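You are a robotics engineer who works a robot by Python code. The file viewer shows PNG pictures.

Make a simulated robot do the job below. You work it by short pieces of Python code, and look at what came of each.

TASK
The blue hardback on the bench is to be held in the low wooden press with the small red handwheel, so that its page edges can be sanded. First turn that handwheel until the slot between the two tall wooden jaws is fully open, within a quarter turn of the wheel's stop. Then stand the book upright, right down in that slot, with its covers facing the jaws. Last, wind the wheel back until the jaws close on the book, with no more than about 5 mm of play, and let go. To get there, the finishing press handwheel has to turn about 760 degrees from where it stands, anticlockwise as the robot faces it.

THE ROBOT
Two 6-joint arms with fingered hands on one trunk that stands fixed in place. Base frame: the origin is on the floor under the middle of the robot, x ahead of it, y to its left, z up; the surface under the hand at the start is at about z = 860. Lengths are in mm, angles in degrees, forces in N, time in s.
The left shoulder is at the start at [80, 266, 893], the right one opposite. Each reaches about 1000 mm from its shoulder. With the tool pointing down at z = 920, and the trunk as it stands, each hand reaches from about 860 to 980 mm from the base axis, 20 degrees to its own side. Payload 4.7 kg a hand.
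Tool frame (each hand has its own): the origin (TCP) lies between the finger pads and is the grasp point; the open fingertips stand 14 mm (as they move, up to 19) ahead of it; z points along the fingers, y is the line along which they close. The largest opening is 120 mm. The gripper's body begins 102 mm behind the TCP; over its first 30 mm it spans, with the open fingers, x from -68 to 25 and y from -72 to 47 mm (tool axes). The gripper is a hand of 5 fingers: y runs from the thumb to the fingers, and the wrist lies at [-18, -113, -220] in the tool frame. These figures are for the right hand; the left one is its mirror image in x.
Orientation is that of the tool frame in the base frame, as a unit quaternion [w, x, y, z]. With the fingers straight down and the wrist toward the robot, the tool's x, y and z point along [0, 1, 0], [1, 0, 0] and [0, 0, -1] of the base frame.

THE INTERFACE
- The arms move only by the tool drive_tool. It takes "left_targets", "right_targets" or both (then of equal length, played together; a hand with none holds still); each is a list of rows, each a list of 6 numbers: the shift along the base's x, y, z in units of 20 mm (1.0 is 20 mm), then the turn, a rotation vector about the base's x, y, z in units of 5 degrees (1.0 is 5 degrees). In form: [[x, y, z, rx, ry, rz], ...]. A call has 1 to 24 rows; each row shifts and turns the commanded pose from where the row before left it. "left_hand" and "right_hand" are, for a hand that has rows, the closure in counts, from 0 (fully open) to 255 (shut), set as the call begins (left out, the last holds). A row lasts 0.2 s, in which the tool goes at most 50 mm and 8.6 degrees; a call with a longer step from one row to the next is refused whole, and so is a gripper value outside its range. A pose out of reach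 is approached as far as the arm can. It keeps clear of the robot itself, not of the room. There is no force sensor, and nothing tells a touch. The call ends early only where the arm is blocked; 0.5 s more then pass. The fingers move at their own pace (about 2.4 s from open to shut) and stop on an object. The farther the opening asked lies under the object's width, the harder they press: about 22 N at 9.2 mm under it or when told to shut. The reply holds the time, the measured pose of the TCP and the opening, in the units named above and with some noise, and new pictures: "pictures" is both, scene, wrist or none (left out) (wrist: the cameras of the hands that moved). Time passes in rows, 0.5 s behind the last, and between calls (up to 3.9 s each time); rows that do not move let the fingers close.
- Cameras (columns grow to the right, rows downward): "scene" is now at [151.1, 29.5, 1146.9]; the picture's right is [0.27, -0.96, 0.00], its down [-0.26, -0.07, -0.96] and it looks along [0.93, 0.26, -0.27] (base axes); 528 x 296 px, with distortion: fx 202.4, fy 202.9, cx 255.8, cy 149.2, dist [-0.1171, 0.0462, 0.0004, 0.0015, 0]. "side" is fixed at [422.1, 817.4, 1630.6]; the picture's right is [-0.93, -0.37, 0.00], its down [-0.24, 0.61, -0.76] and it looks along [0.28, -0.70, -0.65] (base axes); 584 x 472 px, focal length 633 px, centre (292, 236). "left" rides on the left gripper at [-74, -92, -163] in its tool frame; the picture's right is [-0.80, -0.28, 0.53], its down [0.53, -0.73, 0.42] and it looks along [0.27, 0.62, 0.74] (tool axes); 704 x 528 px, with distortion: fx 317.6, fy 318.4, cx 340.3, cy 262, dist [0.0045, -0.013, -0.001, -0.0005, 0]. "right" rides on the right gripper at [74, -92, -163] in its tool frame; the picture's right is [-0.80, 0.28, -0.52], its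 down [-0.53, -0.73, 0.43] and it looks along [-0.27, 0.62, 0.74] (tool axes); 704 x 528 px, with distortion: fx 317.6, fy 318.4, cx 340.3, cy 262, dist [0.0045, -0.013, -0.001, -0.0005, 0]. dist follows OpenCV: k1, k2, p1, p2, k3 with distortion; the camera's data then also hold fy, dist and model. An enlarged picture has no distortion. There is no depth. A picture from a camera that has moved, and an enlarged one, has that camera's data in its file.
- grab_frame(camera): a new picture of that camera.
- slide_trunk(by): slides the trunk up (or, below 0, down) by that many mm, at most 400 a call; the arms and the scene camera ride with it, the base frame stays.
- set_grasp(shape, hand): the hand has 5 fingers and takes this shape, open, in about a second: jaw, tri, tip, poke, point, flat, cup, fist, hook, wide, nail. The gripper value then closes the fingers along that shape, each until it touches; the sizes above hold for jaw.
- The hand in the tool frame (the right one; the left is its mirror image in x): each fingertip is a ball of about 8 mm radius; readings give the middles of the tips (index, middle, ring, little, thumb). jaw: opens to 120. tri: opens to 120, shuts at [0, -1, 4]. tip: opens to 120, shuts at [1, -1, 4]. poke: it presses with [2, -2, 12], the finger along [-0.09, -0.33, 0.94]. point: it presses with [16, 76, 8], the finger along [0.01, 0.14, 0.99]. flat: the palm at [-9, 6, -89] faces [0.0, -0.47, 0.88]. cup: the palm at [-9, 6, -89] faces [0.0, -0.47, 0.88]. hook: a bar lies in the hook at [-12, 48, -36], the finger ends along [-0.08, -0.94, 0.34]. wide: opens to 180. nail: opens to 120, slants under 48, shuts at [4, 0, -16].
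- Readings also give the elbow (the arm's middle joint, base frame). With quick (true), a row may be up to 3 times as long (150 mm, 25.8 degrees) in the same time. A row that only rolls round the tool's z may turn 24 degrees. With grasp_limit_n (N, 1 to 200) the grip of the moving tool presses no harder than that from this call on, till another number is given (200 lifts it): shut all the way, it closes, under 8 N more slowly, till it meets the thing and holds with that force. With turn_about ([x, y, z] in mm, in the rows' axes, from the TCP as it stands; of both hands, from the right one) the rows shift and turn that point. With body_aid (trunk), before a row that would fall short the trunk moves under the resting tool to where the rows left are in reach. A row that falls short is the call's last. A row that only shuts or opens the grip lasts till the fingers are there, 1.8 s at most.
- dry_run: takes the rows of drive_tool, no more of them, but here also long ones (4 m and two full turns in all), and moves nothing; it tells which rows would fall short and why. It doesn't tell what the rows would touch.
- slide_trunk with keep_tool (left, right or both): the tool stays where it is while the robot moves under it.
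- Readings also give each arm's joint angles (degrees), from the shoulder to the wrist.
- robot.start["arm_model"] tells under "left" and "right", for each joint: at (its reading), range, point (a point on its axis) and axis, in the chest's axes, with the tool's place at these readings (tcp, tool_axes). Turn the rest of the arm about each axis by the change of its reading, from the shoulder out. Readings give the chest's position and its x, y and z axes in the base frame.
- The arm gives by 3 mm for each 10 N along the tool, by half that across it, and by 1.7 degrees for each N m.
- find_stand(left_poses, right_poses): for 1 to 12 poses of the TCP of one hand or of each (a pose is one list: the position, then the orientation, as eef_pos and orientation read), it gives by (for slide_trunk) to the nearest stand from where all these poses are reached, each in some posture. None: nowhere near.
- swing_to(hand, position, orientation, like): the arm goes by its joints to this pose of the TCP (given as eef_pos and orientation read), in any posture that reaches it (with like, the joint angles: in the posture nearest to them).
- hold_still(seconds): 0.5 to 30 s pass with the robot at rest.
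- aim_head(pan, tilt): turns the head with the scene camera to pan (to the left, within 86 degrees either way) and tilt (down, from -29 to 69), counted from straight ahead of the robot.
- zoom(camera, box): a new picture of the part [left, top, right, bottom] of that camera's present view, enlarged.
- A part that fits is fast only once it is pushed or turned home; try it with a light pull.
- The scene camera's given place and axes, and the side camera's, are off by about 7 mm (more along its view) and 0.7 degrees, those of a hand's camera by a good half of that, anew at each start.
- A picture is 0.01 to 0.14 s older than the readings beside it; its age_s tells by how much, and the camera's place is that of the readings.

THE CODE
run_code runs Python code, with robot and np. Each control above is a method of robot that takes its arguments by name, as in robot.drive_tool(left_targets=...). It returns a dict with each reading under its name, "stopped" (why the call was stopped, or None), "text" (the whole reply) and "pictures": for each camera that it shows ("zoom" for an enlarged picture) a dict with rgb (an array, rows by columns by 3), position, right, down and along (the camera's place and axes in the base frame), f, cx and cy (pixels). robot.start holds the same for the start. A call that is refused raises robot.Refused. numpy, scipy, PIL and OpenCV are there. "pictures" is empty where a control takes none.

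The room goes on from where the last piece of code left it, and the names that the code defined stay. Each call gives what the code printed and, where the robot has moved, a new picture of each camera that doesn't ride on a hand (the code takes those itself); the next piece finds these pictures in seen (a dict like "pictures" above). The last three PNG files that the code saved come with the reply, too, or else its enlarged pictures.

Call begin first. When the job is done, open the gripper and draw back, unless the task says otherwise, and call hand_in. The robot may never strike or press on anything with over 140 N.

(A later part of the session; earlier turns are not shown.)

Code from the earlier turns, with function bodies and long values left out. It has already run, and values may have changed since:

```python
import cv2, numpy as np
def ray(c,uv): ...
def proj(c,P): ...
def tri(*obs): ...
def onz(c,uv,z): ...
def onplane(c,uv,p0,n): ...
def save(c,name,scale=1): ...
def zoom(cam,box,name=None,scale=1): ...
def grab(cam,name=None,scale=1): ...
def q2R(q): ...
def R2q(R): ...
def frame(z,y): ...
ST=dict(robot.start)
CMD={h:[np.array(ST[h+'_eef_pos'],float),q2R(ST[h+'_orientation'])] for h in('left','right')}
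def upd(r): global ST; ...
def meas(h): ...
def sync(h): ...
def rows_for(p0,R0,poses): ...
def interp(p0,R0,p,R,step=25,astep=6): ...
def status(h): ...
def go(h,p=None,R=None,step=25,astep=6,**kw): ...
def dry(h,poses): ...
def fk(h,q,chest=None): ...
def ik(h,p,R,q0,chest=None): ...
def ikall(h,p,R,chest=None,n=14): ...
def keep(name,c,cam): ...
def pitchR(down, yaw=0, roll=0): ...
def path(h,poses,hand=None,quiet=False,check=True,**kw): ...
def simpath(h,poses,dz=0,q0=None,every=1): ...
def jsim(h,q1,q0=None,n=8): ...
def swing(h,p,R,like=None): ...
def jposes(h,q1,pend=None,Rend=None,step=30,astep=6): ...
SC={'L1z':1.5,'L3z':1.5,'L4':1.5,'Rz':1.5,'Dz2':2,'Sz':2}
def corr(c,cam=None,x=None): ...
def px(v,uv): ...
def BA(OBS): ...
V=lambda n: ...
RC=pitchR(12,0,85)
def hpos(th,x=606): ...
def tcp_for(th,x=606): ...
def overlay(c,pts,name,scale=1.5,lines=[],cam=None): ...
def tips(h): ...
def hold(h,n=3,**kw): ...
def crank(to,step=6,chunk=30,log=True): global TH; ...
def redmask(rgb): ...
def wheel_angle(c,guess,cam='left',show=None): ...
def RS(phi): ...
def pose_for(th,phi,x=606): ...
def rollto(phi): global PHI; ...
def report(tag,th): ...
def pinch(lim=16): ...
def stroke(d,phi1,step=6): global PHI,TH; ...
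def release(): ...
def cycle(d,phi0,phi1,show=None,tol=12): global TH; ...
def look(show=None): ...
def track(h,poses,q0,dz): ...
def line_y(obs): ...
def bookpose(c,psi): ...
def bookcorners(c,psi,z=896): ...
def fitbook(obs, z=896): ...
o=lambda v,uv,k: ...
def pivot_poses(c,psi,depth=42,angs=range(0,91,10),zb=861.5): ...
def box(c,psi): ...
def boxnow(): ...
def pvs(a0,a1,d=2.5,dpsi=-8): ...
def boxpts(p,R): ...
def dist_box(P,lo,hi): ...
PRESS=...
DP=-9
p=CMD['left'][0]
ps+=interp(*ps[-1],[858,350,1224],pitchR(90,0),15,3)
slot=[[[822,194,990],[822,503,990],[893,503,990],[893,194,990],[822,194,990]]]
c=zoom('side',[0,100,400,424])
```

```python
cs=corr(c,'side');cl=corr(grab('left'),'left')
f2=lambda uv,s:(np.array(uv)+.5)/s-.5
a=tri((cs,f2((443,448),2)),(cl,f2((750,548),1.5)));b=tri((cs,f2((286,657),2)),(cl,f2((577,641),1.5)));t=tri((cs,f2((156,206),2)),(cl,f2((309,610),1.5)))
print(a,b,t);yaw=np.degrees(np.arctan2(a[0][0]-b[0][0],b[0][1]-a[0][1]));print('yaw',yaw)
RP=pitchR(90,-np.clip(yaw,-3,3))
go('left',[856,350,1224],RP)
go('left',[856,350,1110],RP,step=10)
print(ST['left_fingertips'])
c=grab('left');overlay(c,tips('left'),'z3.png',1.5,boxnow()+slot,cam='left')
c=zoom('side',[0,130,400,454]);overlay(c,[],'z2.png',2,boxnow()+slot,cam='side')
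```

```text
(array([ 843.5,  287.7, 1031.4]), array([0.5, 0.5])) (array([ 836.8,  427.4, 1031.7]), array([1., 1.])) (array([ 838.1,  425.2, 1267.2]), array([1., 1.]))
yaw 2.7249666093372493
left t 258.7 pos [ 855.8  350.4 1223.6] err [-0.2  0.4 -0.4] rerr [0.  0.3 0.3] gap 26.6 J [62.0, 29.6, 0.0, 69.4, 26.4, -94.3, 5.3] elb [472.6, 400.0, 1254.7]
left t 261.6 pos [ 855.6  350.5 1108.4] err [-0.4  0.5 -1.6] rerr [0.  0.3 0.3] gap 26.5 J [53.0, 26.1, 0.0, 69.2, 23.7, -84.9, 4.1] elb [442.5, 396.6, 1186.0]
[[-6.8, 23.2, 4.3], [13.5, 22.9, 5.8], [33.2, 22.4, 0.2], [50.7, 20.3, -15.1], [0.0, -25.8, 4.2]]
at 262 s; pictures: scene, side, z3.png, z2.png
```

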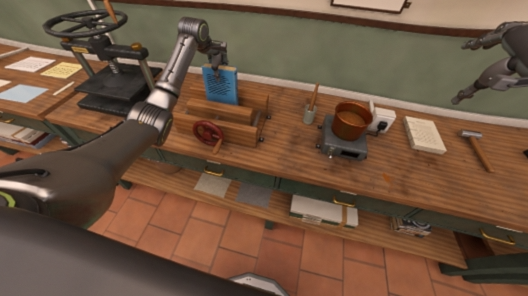

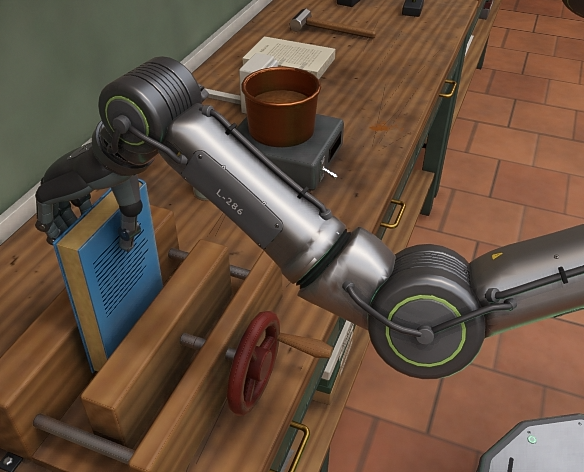

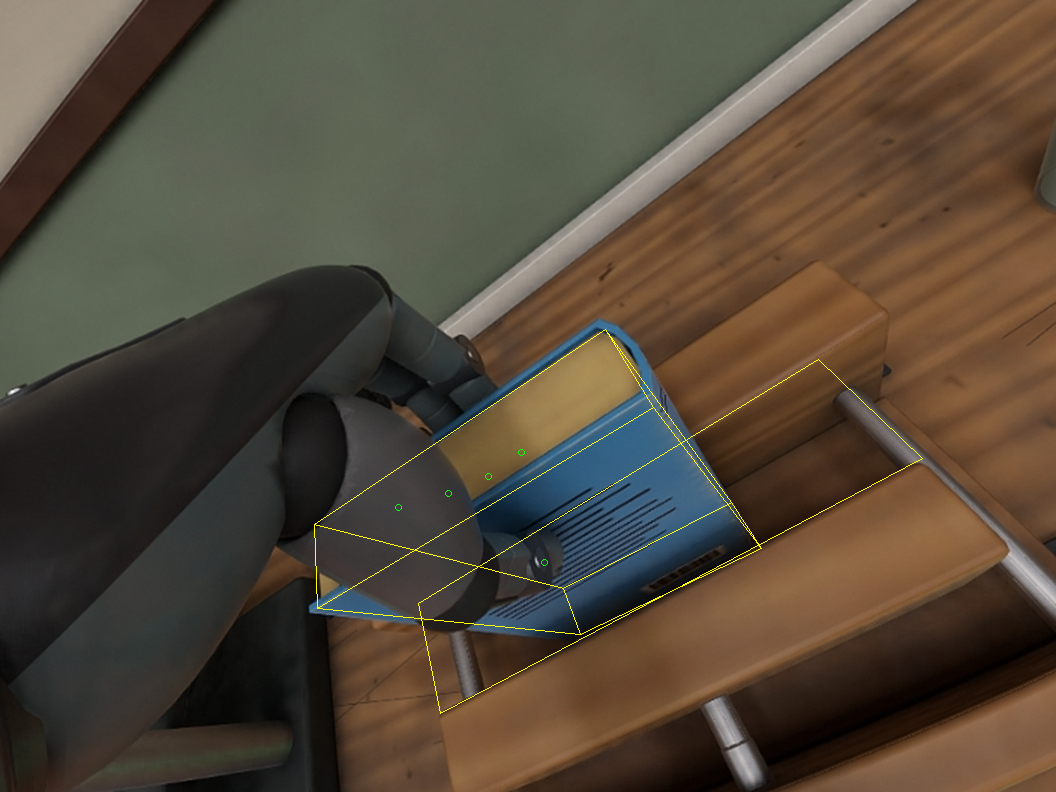

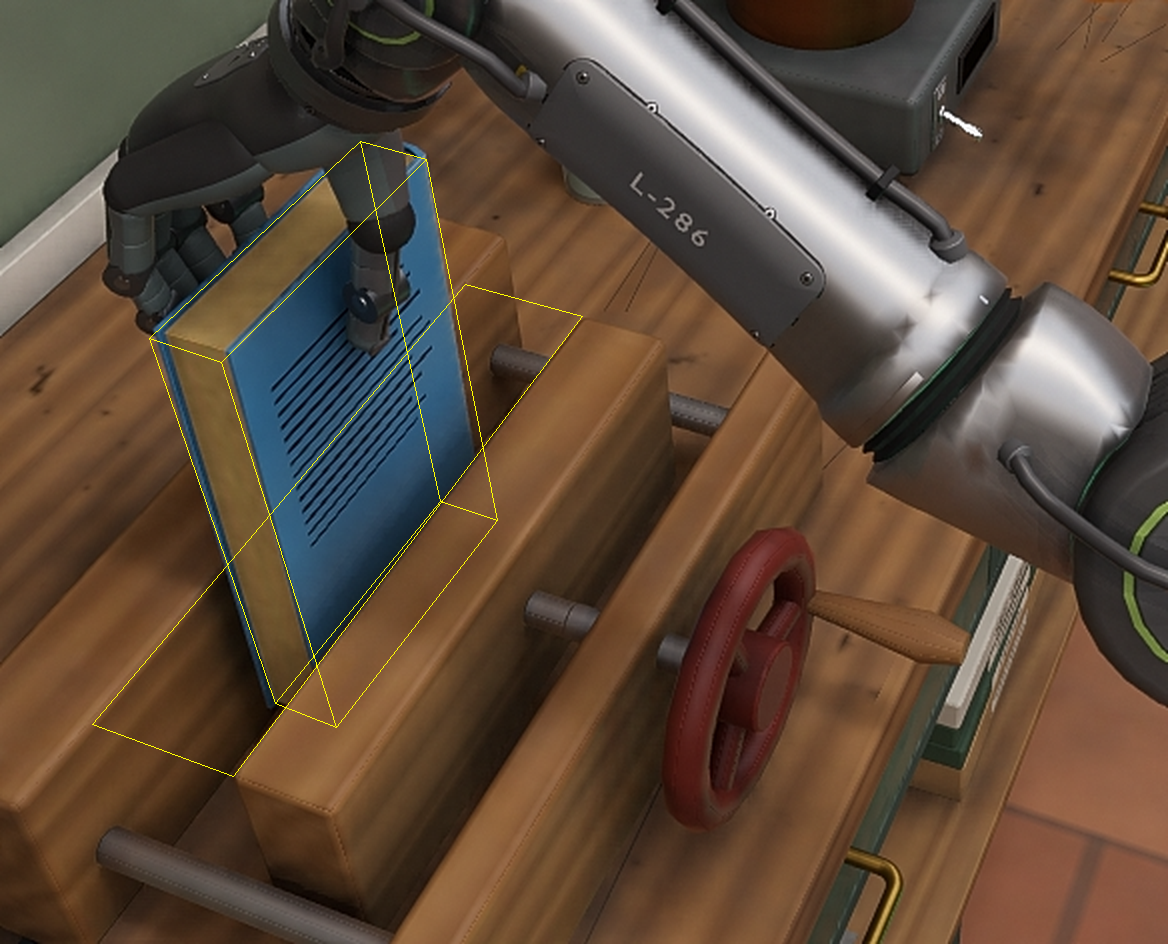

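```python
go('left',[872,348,1100],RP,step=5)
go('left',[872,348,1082],RP,step=6)
def booktop():
    c=zoom('side',[40,220,140,301]);m=cv2.cvtColor(c['rgb'],cv2.COLOR_RGB2HSV);b=(m[...,0]>92)&(m[...,0]<112)&(m[...,1]>110)&(m[...,2]>70)
    return c,b
prev=None
for z in (1079,1076,1073,1070,1067):
    go('left',[872,348,z],RP,quiet=True);hold('left',1,quiet=True)
    c,b=booktop();g=cv2.cvtColor(c['rgb'],cv2.COLOR_RGB2GRAY).astype(np.float32)
    if prev is None: prev=g;tpl=g[150:330,110:300]
    mt=cv2.matchTemplate(g,tpl,cv2.TM_CCOEFF_NORMED);loc=cv2.minMaxLoc(mt)[3]
    print(z,ST['left_eef_pos'],'book shift px',loc,ST['left_fingertips'][0],ST['left_fingertips'][4])
save(c,'z1.png')
c=zoom('side',[0,130,400,454]);overlay(c,[],'z2.png',2,boxnow()+slot,cam='side')
```

```text
left t 262.8 pos [ 870.6  347.5 1097.2] err [-1.4 -0.5 -2.8] rerr [0.  0.3 0.3] gap 26.5 J [54.6, 25.2, 0.0, 64.0, 23.0, -81.6, 2.7] elb [451.2, 383.7, 1194.5]
left t 263.7 pos [ 871.6  347.4 1078.9] err [-0.4 -0.6 -3.1] rerr [0.  0.3 0.3] gap 26.5 J [53.6, 24.6, 0.0, 63.1, 22.6, -79.6, 2.3] elb [449.6, 385.4, 1185.9]
1079 [870.7, 348.2, 1077.7] book shift px (110, 150) [-6.8, 23.2, 4.3] [0.0, -25.8, 4.2]
1076 [871.6, 350.1, 1076.3] book shift px (109, 158) [-6.8, 23.2, 4.3] [0.0, -25.8, 4.2]
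1073 [872.1, 349.1, 1075.9] book shift px (106, 161) [-6.8, 23.2, 4.3] [-0.8, -24.5, 4.4]
1070 [871.9, 347.8, 1074.1] book shift px (104, 167) [-6.8, 23.2, 4.3] [-0.8, -24.5, 4.4]
1067 [873.0, 348.9, 1074.9] book shift px (103, 169) [-6.8, 23.2, 4.3] [-0.8, -24.5, 4.4]
at 268 s; pictures: scene, side, z1.png, z2.png
```

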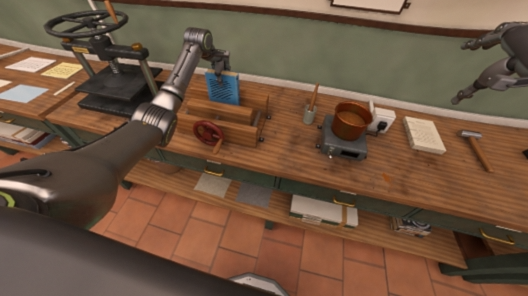

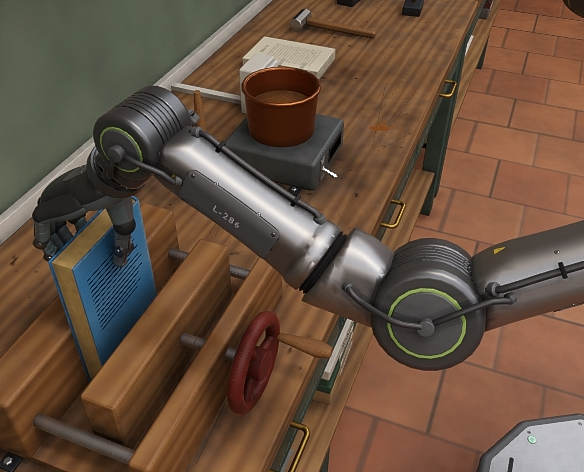

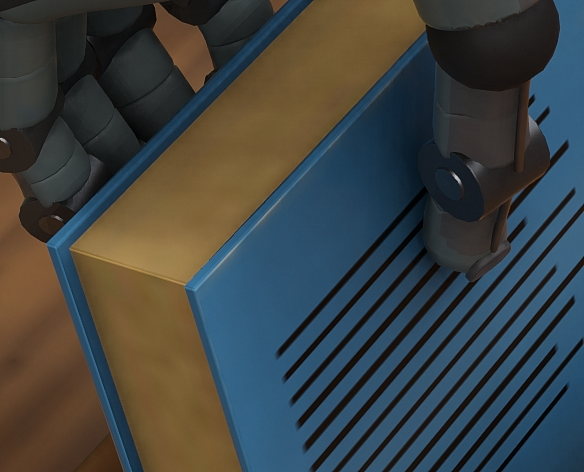

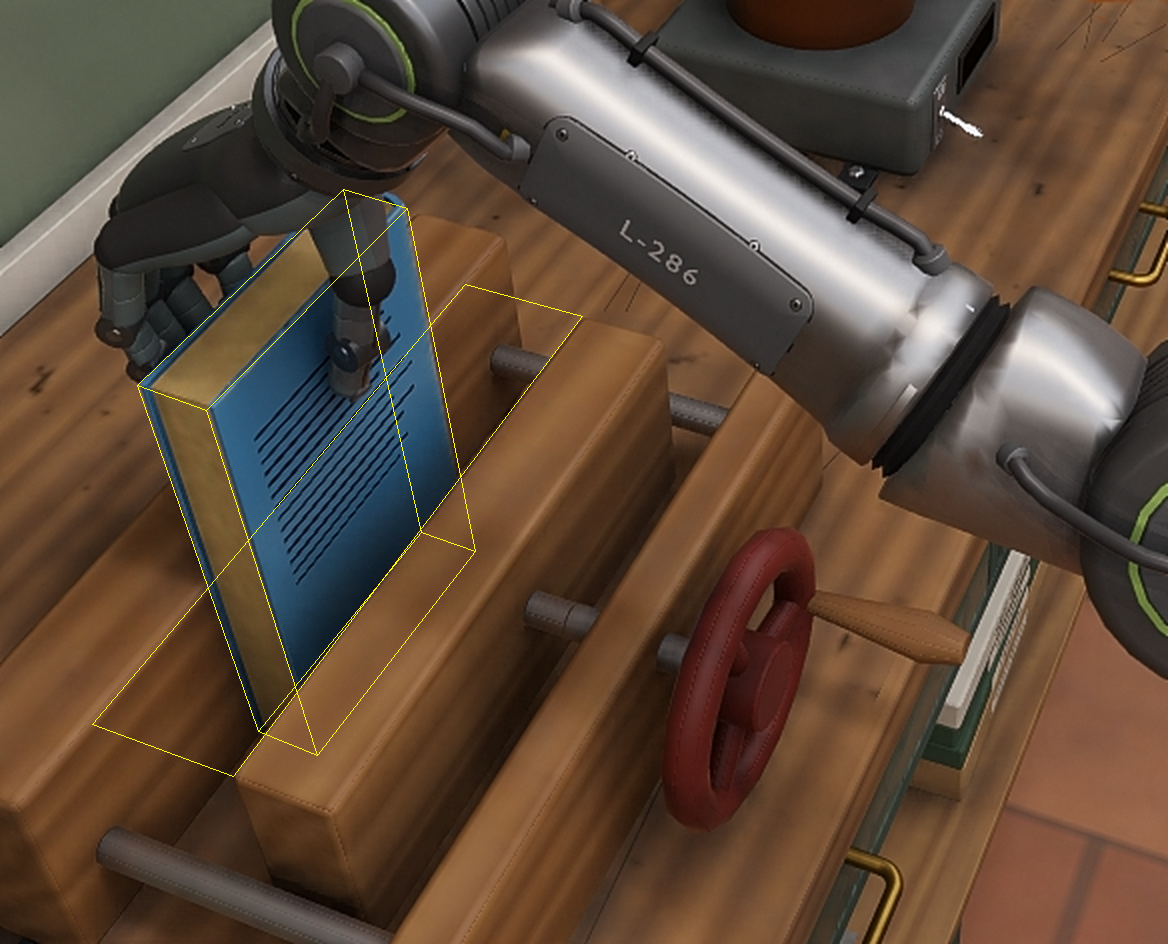

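```python
go('left',[872,348,1073],RP);hold('left',2,quiet=True)
hold('left',3,hand=160);print(ST['left_fingertips'])
hold('left',3,hand=100);print(ST['left_fingertips'])
c=zoom('side',[0,130,400,454]);overlay(c,[],'z1.png',1.2,boxnow()+slot,cam='side')
BOX_PLACED=boxnow()
go('left',[872,348,1160],RP,step=10)
c=grab('left');overlay(c,[],'z3.png',1.5,BOX_PLACED+slot,cam='left');keep('L12',c,'left');SC['L12']=1.5
c=zoom('side',[0,130,400,454]);overlay(c,[],'z2.png',2,BOX_PLACED+slot,cam='side');keep('D12',c,'side');SC['D12']=2
```

```text
left t 268.5 pos [ 872.3  347.9 1075.8] err [ 0.3 -0.1  2.8] rerr [0.  0.2 0.3] gap 27.6 J [53.3, 24.6, 0.0, 62.5, 22.7, -78.8, 2.0] elb [443.7, 384.9, 1181.5]
left t 271.6 pos [ 871.4  347.9 1071.1] err [-0.6 -0.1 -1.9] rerr [0.1 0.1 0.5] gap 43.0 J [53.1, 24.3, 0.0, 62.3, 22.4, -78.5, 2.0] elb [449.8, 384.6, 1180.6]
[[-6.8, 31.6, 5.0], [12.7, 31.3, 4.7], [33.3, 31.3, -0.7], [51.5, 34.2, -15.0], [-0.7, -31.6, 3.6]]
left t 273.0 pos [ 871.6  348.1 1071.4] err [-0.4  0.1 -1.6] rerr [0.1 0.1 0.5] gap 74.7 J [53.2, 24.4, 0.0, 62.3, 22.4, -78.4, 2.0] elb [449.8, 384.6, 1180.6]
[[-6.4, 44.0, 5.0], [12.8, 44.8, 5.0], [32.9, 44.6, 0.0], [50.6, 47.8, -13.8], [-0.3, -45.7, 3.0]]
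left t 275.3 pos [ 871.2  347.9 1158.9] err [-0.8 -0.1 -1.1] rerr [0.1 0.2 0.5] gap 74.7 J [59.0, 27.0, 0.0, 64.6, 24.2, -86.6, 3.4] elb [465.0, 389.0, 1224.5]
at 275 s; pictures: scene, side, z1.png, z3.png, z2.png
```

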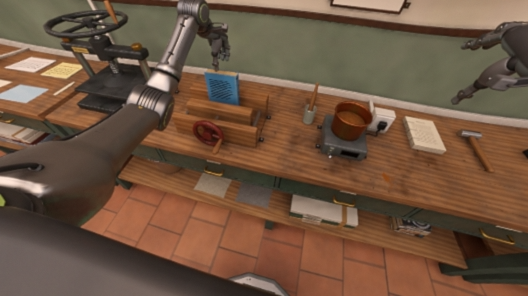

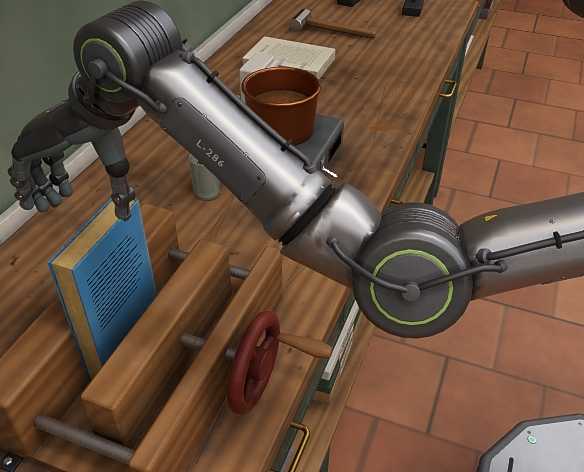

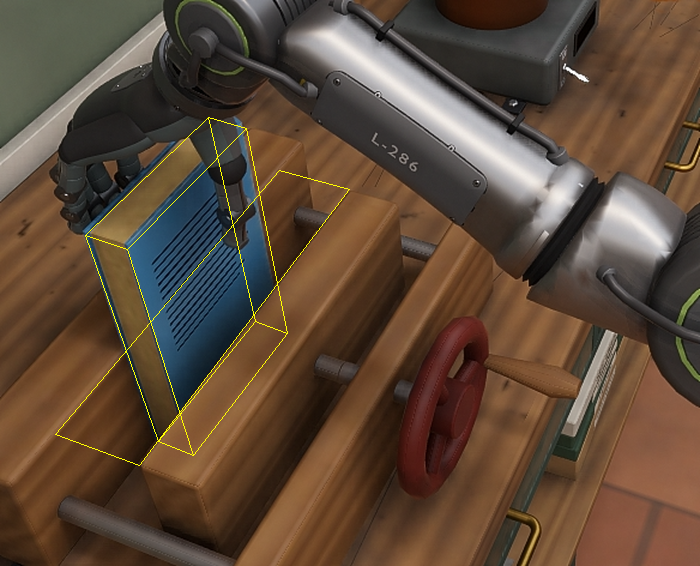

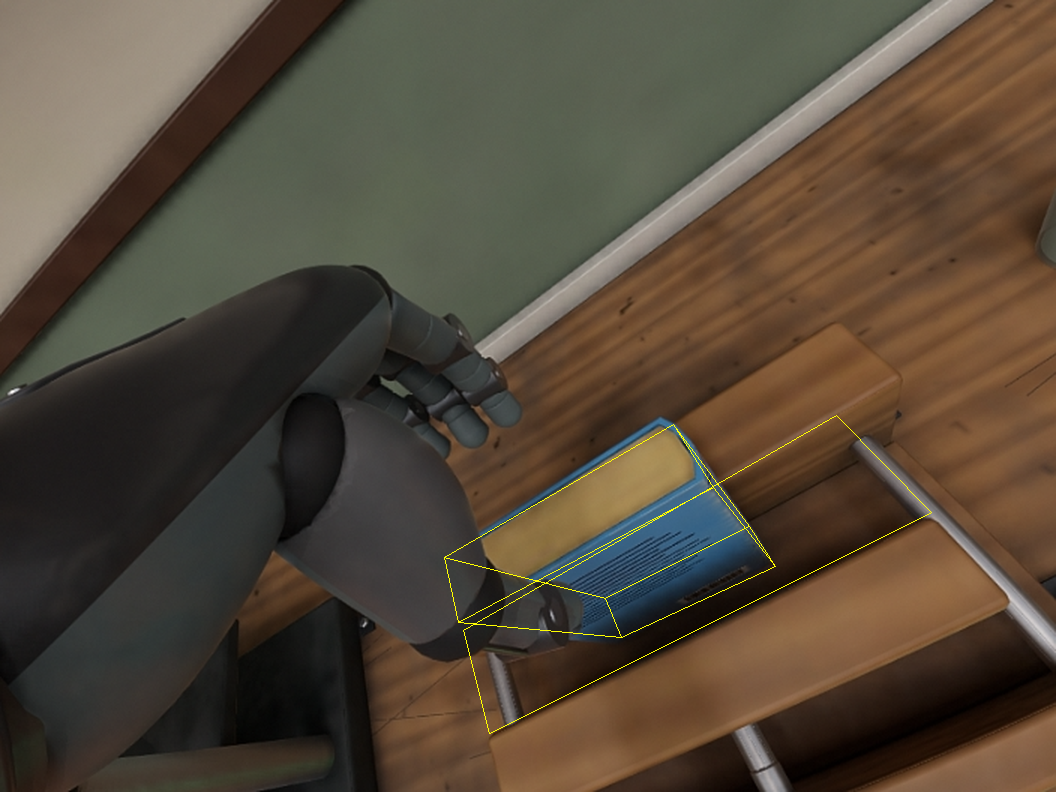

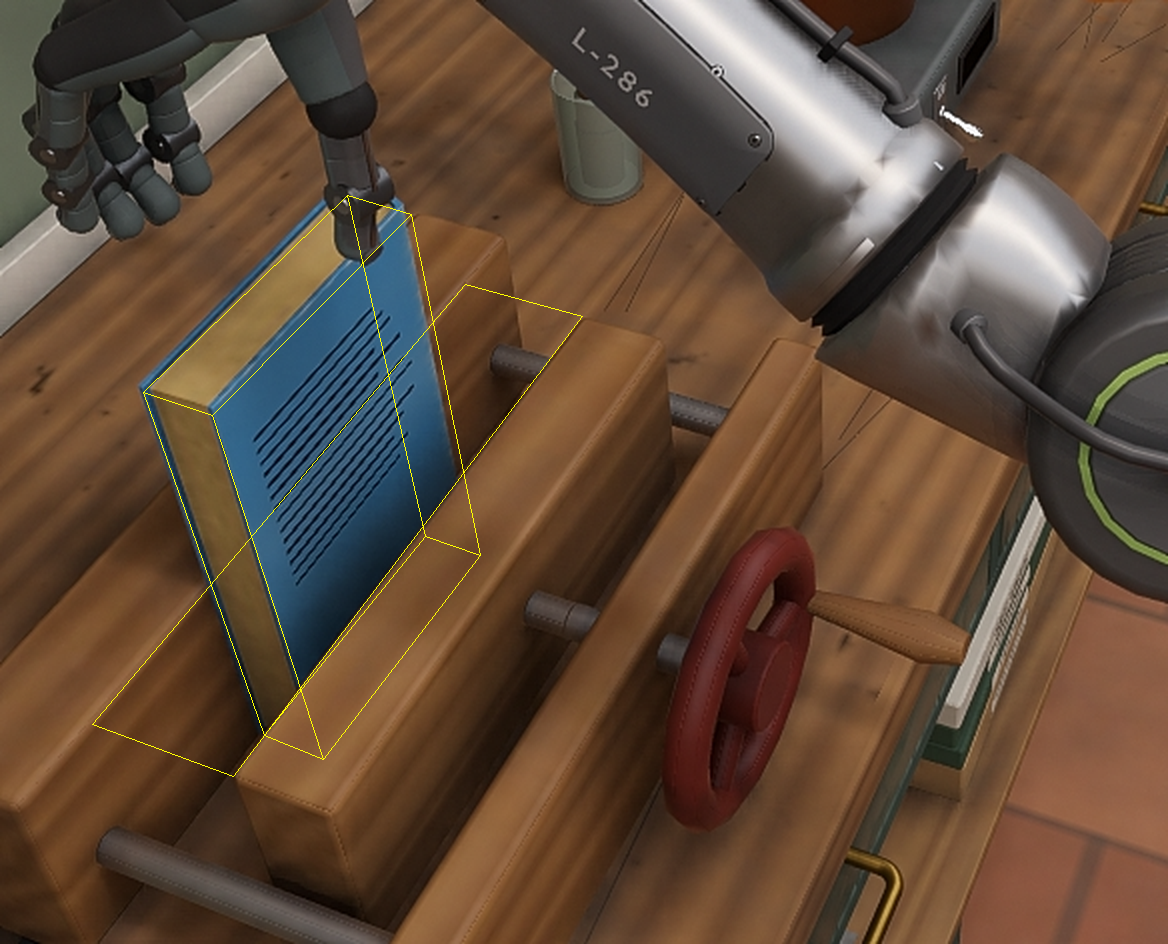

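```python
sync('left')
ps=interp(*CMD['left'],[860,348,1185],RP,15)
ps+=interp(*ps[-1],[720,330,1185],pitchR(70,0,10),25,5)
ps+=interp(*ps[-1],[600,300,1120],pitchR(35,0,50),25,5)
ps+=interp(*ps[-1],[525,288,1066],RC,25,5)
np.set_printoptions(precision=0, suppress=True, linewidth=190)
simpath('left',ps,every=3)
np.set_printoptions(precision=1, suppress=True, linewidth=170)
path('left',ps)
upd(robot.slide_trunk(by=-127));sync('left');sync('right');status('left');print(ST['chest position'])
upd(robot.aim_head(pan=20,tilt=45))
TH=710.7;PHI=0.;print(look('z1.png'))
```

```text
0 [ 866.  348. 1172.] [ 59.  28.   0.  66.  25. -88.   4.] e 0 m 27 elb [ 470.  391. 1229.]
3 [ 813.  342. 1185.] [ 50.  30.   0.  87.  28. -92.   8.] e 0 m 23 elb [ 432.  423. 1180.]
6 [ 743.  333. 1185.] [ 39.  33.   0. 109.  30. -89.  12.] e 0 m 26 elb [ 370.  462. 1128.]
9 [ 698.  325. 1173.] [ 29.  34.   0. 121.  30. -81.   7.] e 0 m 23 elb [ 312.  484. 1090.]
12 [ 665.  316. 1155.] [ 20.  34.   0. 127.  31. -70.  -4.] e 0 m 17 elb [ 253.  496. 1061.]
15 [ 633.  308. 1138.] [ 11.  35.   0. 130.  35. -56. -18.] e 0 m 14 elb [ 189.  506. 1041.]
18 [ 600.  300. 1120.] [  3.  36.   0. 131.  44. -43. -38.] e 0 m 13 elb [ 128.  513. 1032.]
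21 [ 575.  296. 1102.] [ -3.  34.   0. 132.  50. -39. -60.] e 0 m 12 elb [  87.  503. 1021.]
24 [ 550.  292. 1084.] [ -8.  32.   0. 132.  58. -36. -84.] e 0 m 12 elb [  48.  493. 1015.]
27 [ 525.  288. 1066.] [ -12.   31.    0.  132.   67.  -35. -109.] e 0 m 12 elb [  12.  483. 1013.]
left t 282.0 pos [ 527.3  288.4 1065.4] err [ 2.3  0.4 -0.6] rerr [ 0.2 -0.2 -0.4] gap 74.8 J [-12.0, 30.8, 0.0, 131.4, 67.3, -35.5, -109.8] elb [11.4, 486.9, 1012.5]
left t 284.2 pos [525.2 288.9 938.4] err [0. 0. 0.] rerr [0. 0. 0.] gap 74.8 J [-12.0, 30.6, 0.0, 131.3, 67.5, -35.7, -110.2] elb [10.9, 481.8, 885.8]
[2.8, -0.9, 1252.1]
   left 711.0/0.99 scene 710.8/1.00
(np.float64(710.7751305289117), np.float32(0.99999547))
at 285 s; pictures: scene, side, z1.png
```

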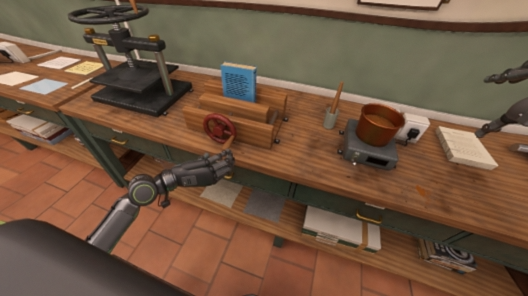

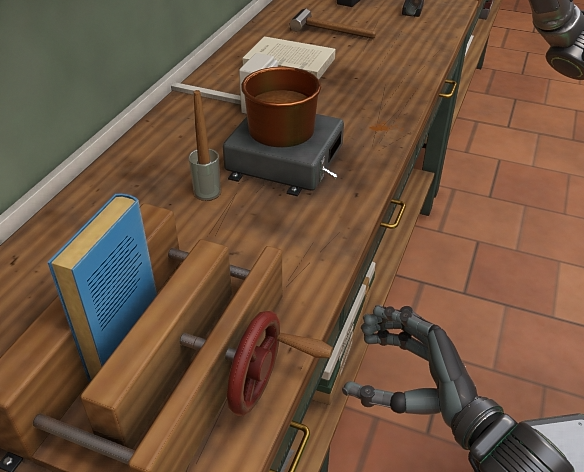

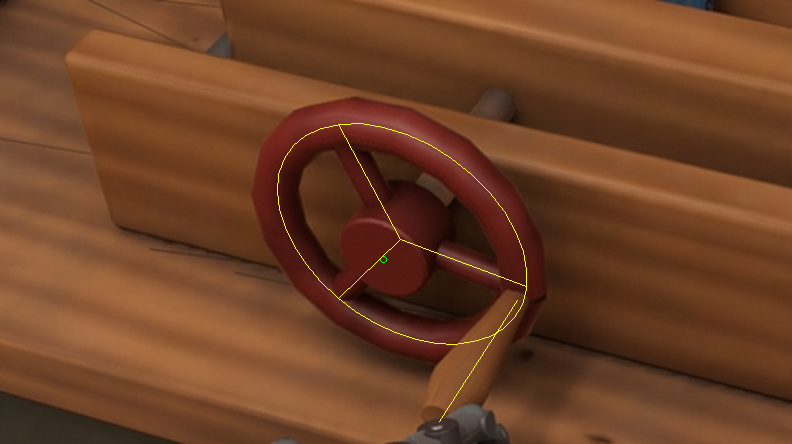

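```python
TH=710.8
go('left',*pose_for(TH,0,545),hand=150,step=12)
go('left',*pose_for(TH,0),step=12)
CMD['left'][0]=CMD['left'][0]+0.6*(meas('left')[0]-CMD['left'][0])
release()
cycle(-52,-28,22);cycle(603-TH,-22,22);cycle(-50,-22,25);cycle(-55,-28,27);cycle(-55,-28,27);cycle(-55,-28,27);cycle(-50,-26,24,'z1.png')
c=zoom('side',[0,170,380,472],'z2.png',2)
```

```text
left t 286.4 pos [542.5 287.1 937.2] err [ 2.4 -0.4  2.4] rerr [-0.2 -0.3  0.3] gap 48.8 J [-10.1, 29.1, 0.0, 129.2, 67.1, -36.2, -110.7] elb [26.5, 474.8, 881.4]
left t 288.9 pos [601.8 287.3 936.1] err [ 0.7 -0.2  1.3] rerr [-0.2 -0.4  0.3] gap 48.8 J [-2.2, 27.5, 0.0, 121.6, 67.5, -38.3, -111.8] elb [88.2, 461.5, 871.9]
 shut th 711 e [ 1.8 -0.5  0.2] tan 0.3 rerr [-0.2 -0.1 -0. ] gap 13.9 [-7.5 13.   4. ] [13.1 12.7  5.3] [  0.4 -18.4   3.5]
 end  th 659 e [ 0.5 -1.7  0.8] tan 1.8 rerr [ 0.1 -0.  -0.2] gap 11.8 [-6.4 14.   4.7] [13.1 12.7  5.3] [  0.3 -18.1   2.8]
   left 658.3/0.66 scene 661.4/1.00
WHEEL 661.4 (cmd 658.8) score 1.00  turned 702
 shut th 661 e [ 2.  -1.1 -1.5] tan 0.2 rerr [-0.1  0.1  0.1] gap 13.9 [-8.6 12.3  4.9] [12.5 12.9  4. ] [ -0.3 -18.9   3.5]
 end  th 603 e [ 1.6  0.6 -3.1] tan 0.9 rerr [0.2 0.2 0.1] gap 12.3 [-7.7 12.9  4.9] [12.4 14.8  5.2] [  2.5 -17.6   3.6]
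   left 607.5/0.41 scene 604.9/1.00
WHEEL 604.9 (cmd 603.0) score 1.00  turned 646
 shut th 605 e [ 0.  -2.5 -0.2] tan 2.4 rerr [-0.1  0.2  0. ] gap 11.2 [-7.  11.8  4.8] [13.1 11.8  4.2] [ -0.5 -20.8   2.8]
 end  th 555 e [ 1.5  0.7 -1.9] tan 1.7 rerr [ 0.  -0.   0.3] gap 11.0 [-7.  11.8  4.8] [13.3 12.   5.9] [  0.3 -19.8   3.6]
   left 600.5/0.07 scene 553.7/1.00
WHEEL 553.7 (cmd 554.9) score 1.00  turned 594
 shut th 554 e [ 3.1 -1.  -0.2] tan 0.5 rerr [-0.1  0.1  0. ] gap 12.1 [-6.7 12.4  5.2] [14.1 11.8  5.4] [ -0.1 -18.9   2.5]
 end  th 499 e [ 2.9 -0.3  0.3] tan -0.5 rerr [-0.3  0.1  0.1] gap 11.9 [-7.9 14.6  4.1] [13.1 11.8  5.4] [ -0.7 -17.8   3.2]
   left 499.0/0.60 scene 496.6/0.92
WHEEL 496.6 (cmd 498.7) score 0.92  turned 537
 shut th 497 e [ 1.7 -1.1 -1. ] tan -0.0 rerr [-0.2  0.   0.3] gap 10.4 [-7.8 10.5  4.9] [13.8  9.7  5.5] [  0.8 -22.5   2.8]
 end  th 442 e [ 2.  -0.  -2.7] tan -0.4 rerr [-0.2  0.   0.1] gap 9.4 [-7.8 10.5  4.9] [13.9  8.7  4.4] [  0.1 -21.6   4. ]
   left 443.9/1.00 scene 450.1/0.40
WHEEL 443.9 (cmd 441.6) score 1.00  turned 485
 shut th 444 e [ 3.3 -4.4 -0.3] tan -4.4 rerr [-0.1 -0.2  0.3] gap 12.4 [-7.5 10.1  4.9] [13.1 12.8  4.8] [ -0.4 -21.4   2.3]
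 end  th 389 e [ 1.9  0.3 -2.1] tan -1.7 rerr [-0.   0.1  0.1] gap 11.0 [-6.8  9.1  3.8] [13.2 10.9  5.9] [ -0.4 -21.4   2.3]
   left 391.4/1.00 scene 396.5/0.67
WHEEL 391.4 (cmd 388.9) score 1.00  turned 432
 shut th 391 e [ 2.7 -2.7 -1.2] tan -2.4 rerr [-0.   0.1 -0.1] gap 11.3 [-8.2 10.9  4.1] [12.9 11.2  4.9] [  0.7 -19.8   4.1]
 end  th 341 e [ 2.2 -2.1  1.2] tan 1.8 rerr [-0.3 -0.1 -0.1] gap 10.4 [-7.3 11.   3.5] [12.8 12.5  5.1] [ -1.1 -20.3   3.1]
   left 345.9/0.97 scene 346.3/1.00
WHEEL 346.3 (cmd 341.4) score 1.00  turned 387
at 358 s; pictures: scene, side, z1.png, z2.png
```

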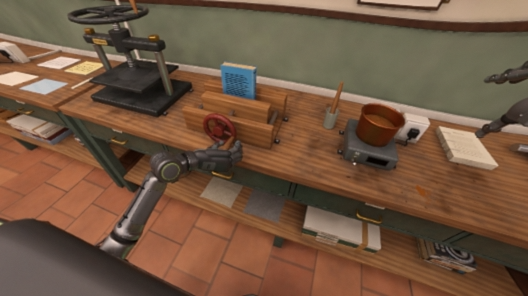

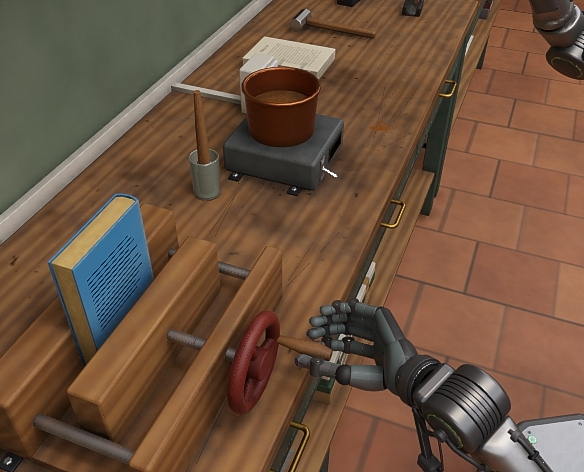

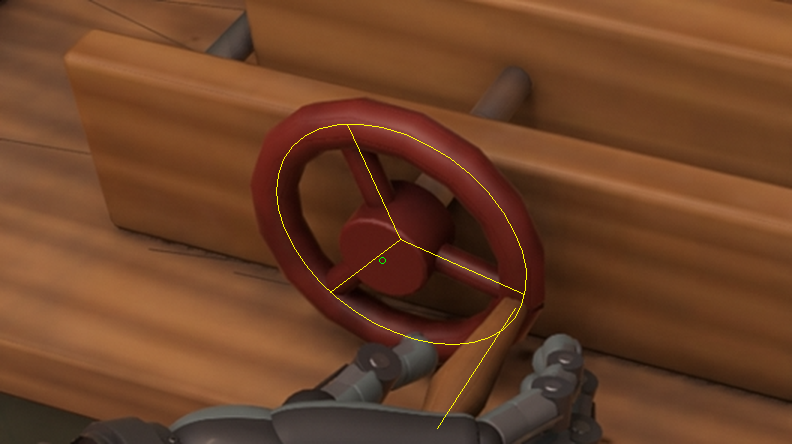

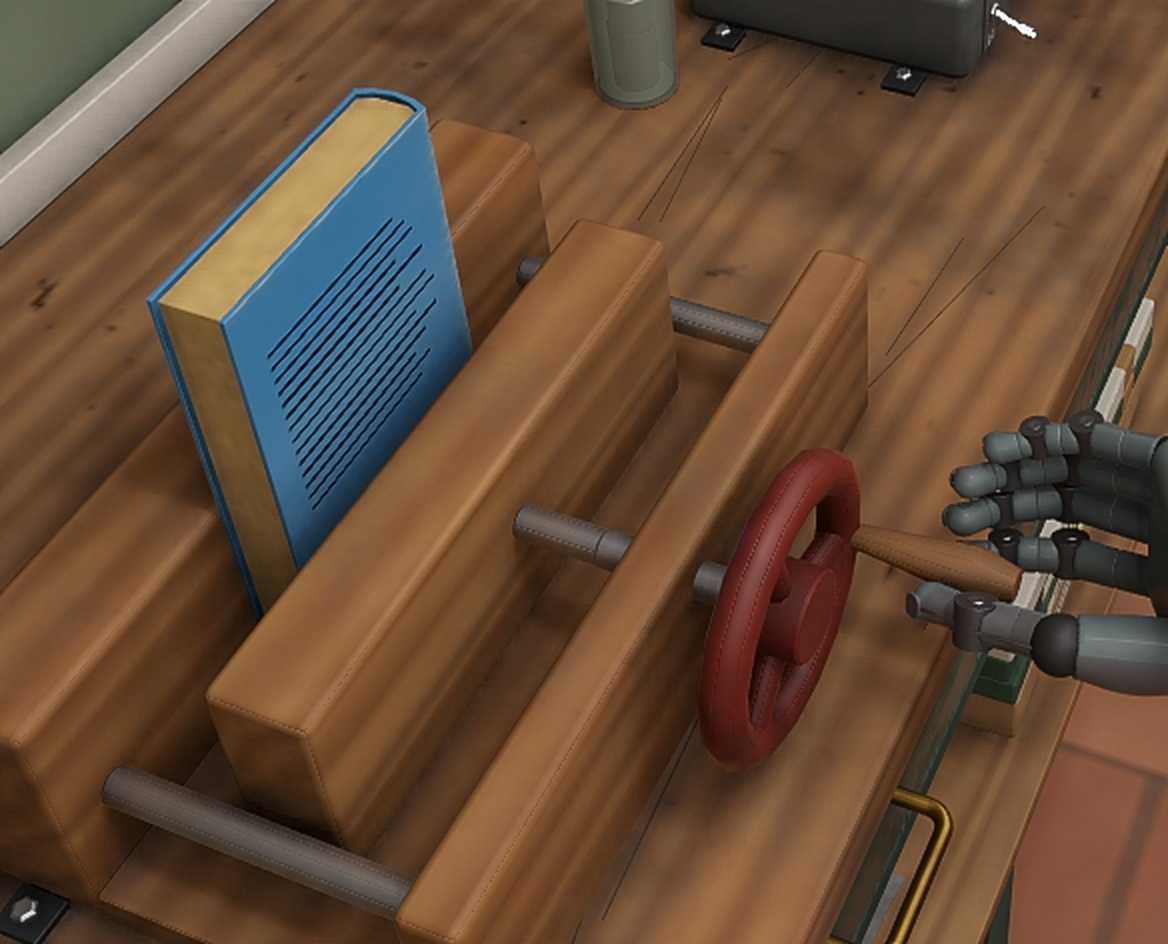

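```python
CMD['left'][0]=CMD['left'][0]+[1.8,-1.5,-1.0]
cycle(299-TH,-25,20);cycle(243-TH,-22,22);cycle(-48,-22,25);cycle(150-TH,-24,22,'z1.png')
c=keep('D13',zoom('side',[0,170,380,472],'z2.png',2),'side');SC['D13']=2
```

```text
shut th 346 e [-0.9 -1.8  1.5] tan 1.8 rerr [ 0.3  0.1 -0. ] gap 10.7 [-7.4 11.7  5.1] [14.8  9.   4.7] [ -0.5 -22.    2.9]
 end  th 299 e [-0.5 -1.4  0.2] tan 1.3 rerr [-0.3  0.   0. ] gap 9.8 [-8.  11.3  5.7] [12.8 10.3  5.1] [ -0.5 -19.6   3.1]
   left 298.4/0.67 scene 300.1/1.00
WHEEL 300.1 (cmd 299.0) score 1.00  turned 341
 shut th 300 e [-0.9 -1.   1.2] tan 1.4 rerr [ 0.   0.4 -0.1] gap 10.3 [-6.9 12.3  6.1] [13.8  9.8  3.8] [ -0.8 -20.4   3.8]
 end  th 243 e [-1.2 -0.6 -1. ] tan 1.0 rerr [0.3 0.3 0.1] gap 11.0 [-7.  13.1  5. ] [13.1 11.9  5.1] [  2.4 -18.4   2.9]
   left 244.1/0.35 scene 242.2/1.00
WHEEL 242.2 (cmd 243.0) score 1.00  turned 283
 shut th 242 e [-0.8 -0.9  1.8] tan -0.1 rerr [-0.2 -0.2  0.3] gap 9.6 [-6.4 12.8  5.2] [14.   9.   4.4] [  0.2 -19.5   4.7]
 end  th 194 e [ 0.1 -1.1  0.8] tan -0.5 rerr [-0.1 -0.2 -0.1] gap 9.5 [-7.8 13.7  5.7] [12.9  9.9  5.7] [  0.4 -19.3   2.8]
   left 248.0/0.09 scene 194.4/0.99
WHEEL 194.4 (cmd 194.2) score 0.99  turned 235
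 shut th 194 e [-1.7 -0.4  1.8] tan -1.6 rerr [-0.3 -0.   0.1] gap 11.7 [-8.4 12.6  4.9] [13.6 10.2  4. ] [ -0.1 -21.1   3.8]
 end  th 150 e [-0.7 -1.8  1.4] tan -2.2 rerr [-0.2  0.1 -0. ] gap 10.2 [-6.8 13.6  5.6] [13.  10.7  5.1] [ -0.5 -20.2   3.3]
   left 151.8/0.47 scene 149.4/1.00
WHEEL 149.4 (cmd 150.0) score 1.00  turned 190
at 393 s; pictures: scene, side, z1.png, z2.png
```

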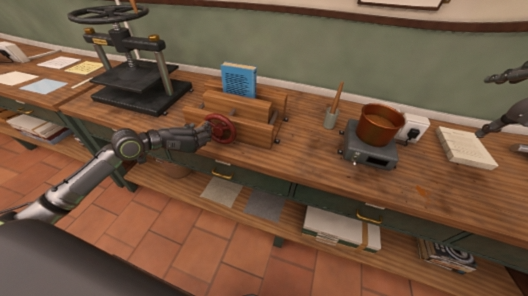

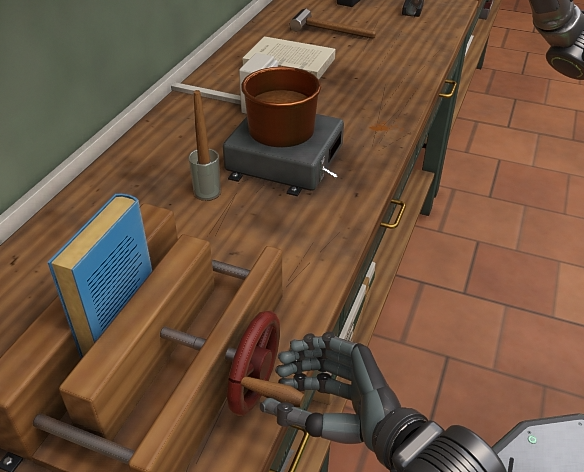

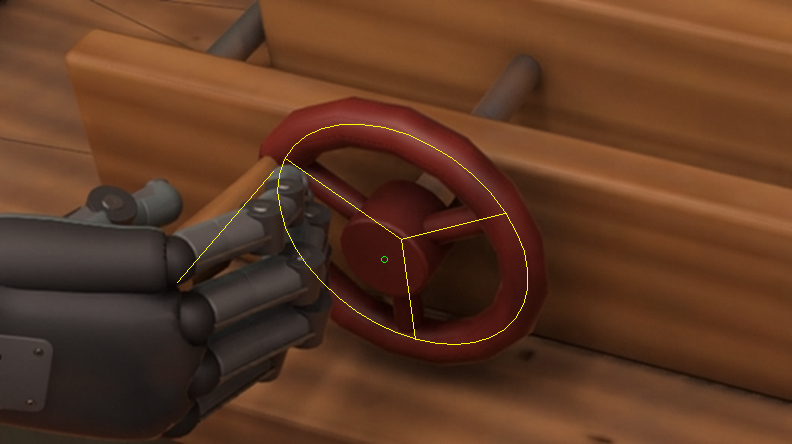

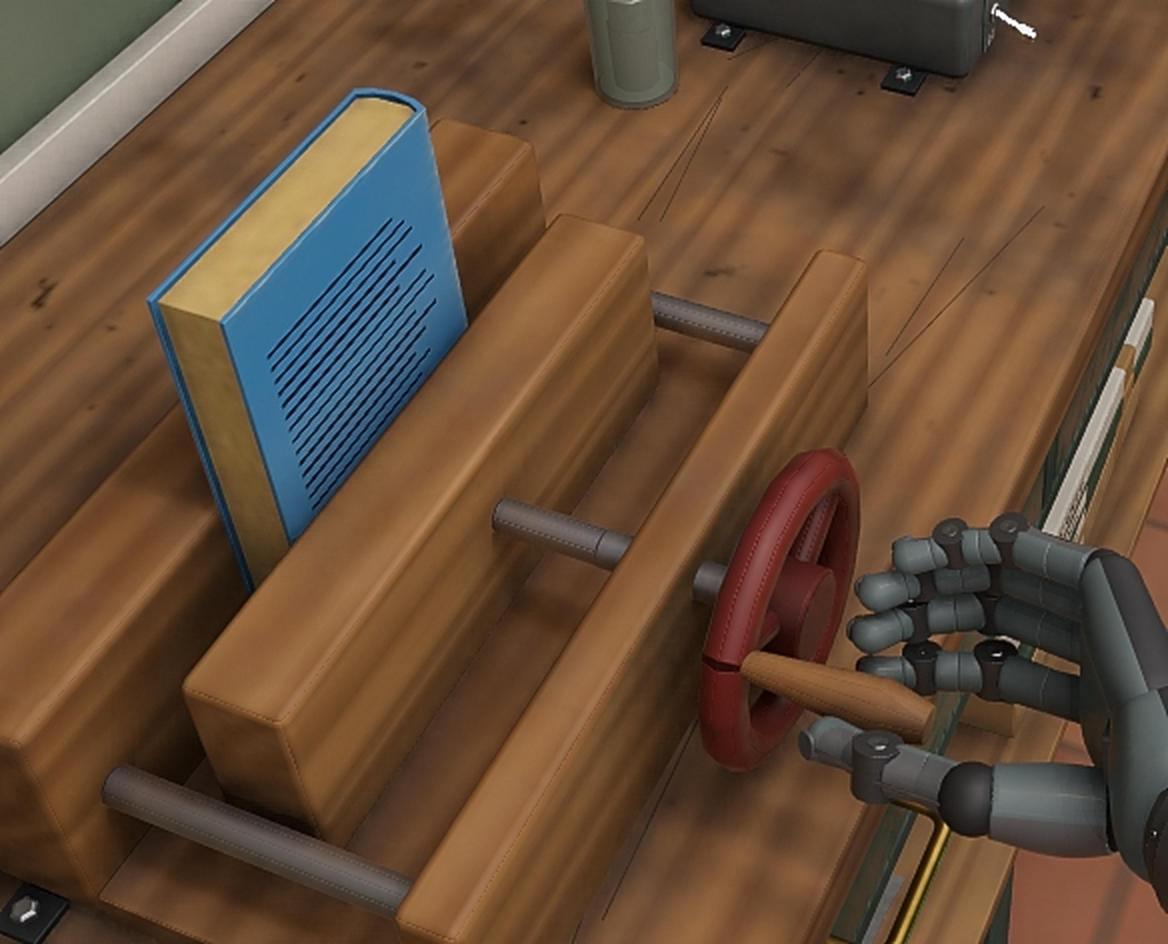

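```python
def bookimg():
    return cv2.cvtColor(zoom('side',[40,220,140,301])['rgb'],cv2.COLOR_RGB2GRAY).astype(np.float32)
g0=bookimg();TPL=g0[200:340,30:230]
def bookshift():
    mt=cv2.matchTemplate(bookimg(),TPL,cv2.TM_CCOEFF_NORMED);l=cv2.minMaxLoc(mt)[3];return l[0]-30,l[1]-200
def creep(n,lim=4.5):
    global TH
    rollto(-28);pinch(16);report('shut',TH)
    w0=wheel_angle(grab('left'),TH)[0];t0=TH;hit=False
    for i in range(n):
        stroke(-5,PHI+5);e,ft=report('step',TH);w,s=wheel_angle(grab('left'),TH);lag=(w-w0)-(TH-t0)
        print('   wheel %.1f (%.2f) lag %.1f book'%(w,s,lag),bookshift())
        if lag>lim: hit=True;print('RESISTANCE');break
    release();w,s=look();print('released',w);TH=w
    return hit
hit=creep(10)
c=zoom('side',[0,170,380,472],'z2.png',2)
```

```text
shut th 149 e [0.8 0.1 0.9] tan -0.8 rerr [-0.1  0.1  0. ] gap 14.7 [-7.2 12.9  4.7] [12.8 10.5  4.7] [ -0.1 -20.5   2.5]
step th 144 e [ 1.  -1.3 -0.1] tan -0.6 rerr [-0.1  0.   0.1] gap 13.7 [-7.2 13.1  4.1] [13.  11.7  3.9] [ -0.2 -21.    2.6]
   wheel 144.8 (0.97) lag 0.9 book (0, 0)
step th 139 e [ 1.  -1.3  0.9] tan -1.5 rerr [-0.1  0.2 -0.1] gap 12.0 [-7.6 12.1  4.9] [13.  11.7  3.9] [  0.4 -20.2   2.7]
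   wheel 139.5 (0.97) lag 0.5 book (0, 0)
step th 134 e [ 0.2 -1.1  0.8] tan -1.3 rerr [-0.1  0.2  0.2] gap 12.0 [-7.6 12.1  4.9] [13.  11.7  3.9] [  0.4 -20.2   2.7]
   wheel 133.7 (0.99) lag -0.2 book (-1, 0)
step th 129 e [-0.3 -1.2  0.1] tan -1.0 rerr [-0.4  0.1  0. ] gap 11.9 [-7.8 13.2  4.8] [13.  11.7  3.9] [  0.4 -20.2   2.7]
   wheel 129.3 (0.99) lag 0.4 book (-1, -1)
step th 124 e [-0.3 -0.9  0.5] tan -1.0 rerr [-0.1  0.1  0. ] gap 11.8 [-7.8 13.2  4.8] [13.  11.7  3.9] [  0.4 -20.2   2.7]
   wheel 124.1 (1.00) lag 0.1 book (-3, -1)
step th 119 e [-0.1 -1.3  0.5] tan -1.4 rerr [-0.2 -0.1  0. ] gap 11.8 [-7.8 13.2  4.8] [13.  11.7  3.9] [  0.4 -20.2   2.7]
   wheel 119.4 (0.98) lag 0.5 book (-4, -1)
step th 114 e [-0.2  0.8 -1.4] tan 1.3 rerr [-0.4 -0.   0.1] gap 11.8 [-8.1 11.9  5. ] [13.  10.3  3.5] [ -0.8 -21.2   2.6]
   wheel 117.7 (1.00) lag 3.7 book (-4, -1)
step th 109 e [ 0.1  4.3 -2.2] tan 4.8 rerr [-0.2  0.3  0.3] gap 12.0 [-7.5 11.4  4. ] [12.5  7.2  2.6] [ -2.7 -22.7   3.9]
   wheel 117.0 (1.00) lag 8.0 book (-4, -1)
RESISTANCE
   left 117.2/0.99 scene 119.6/0.34
released 117.20419679738643
at 408 s; pictures: scene, side, z2.png
```

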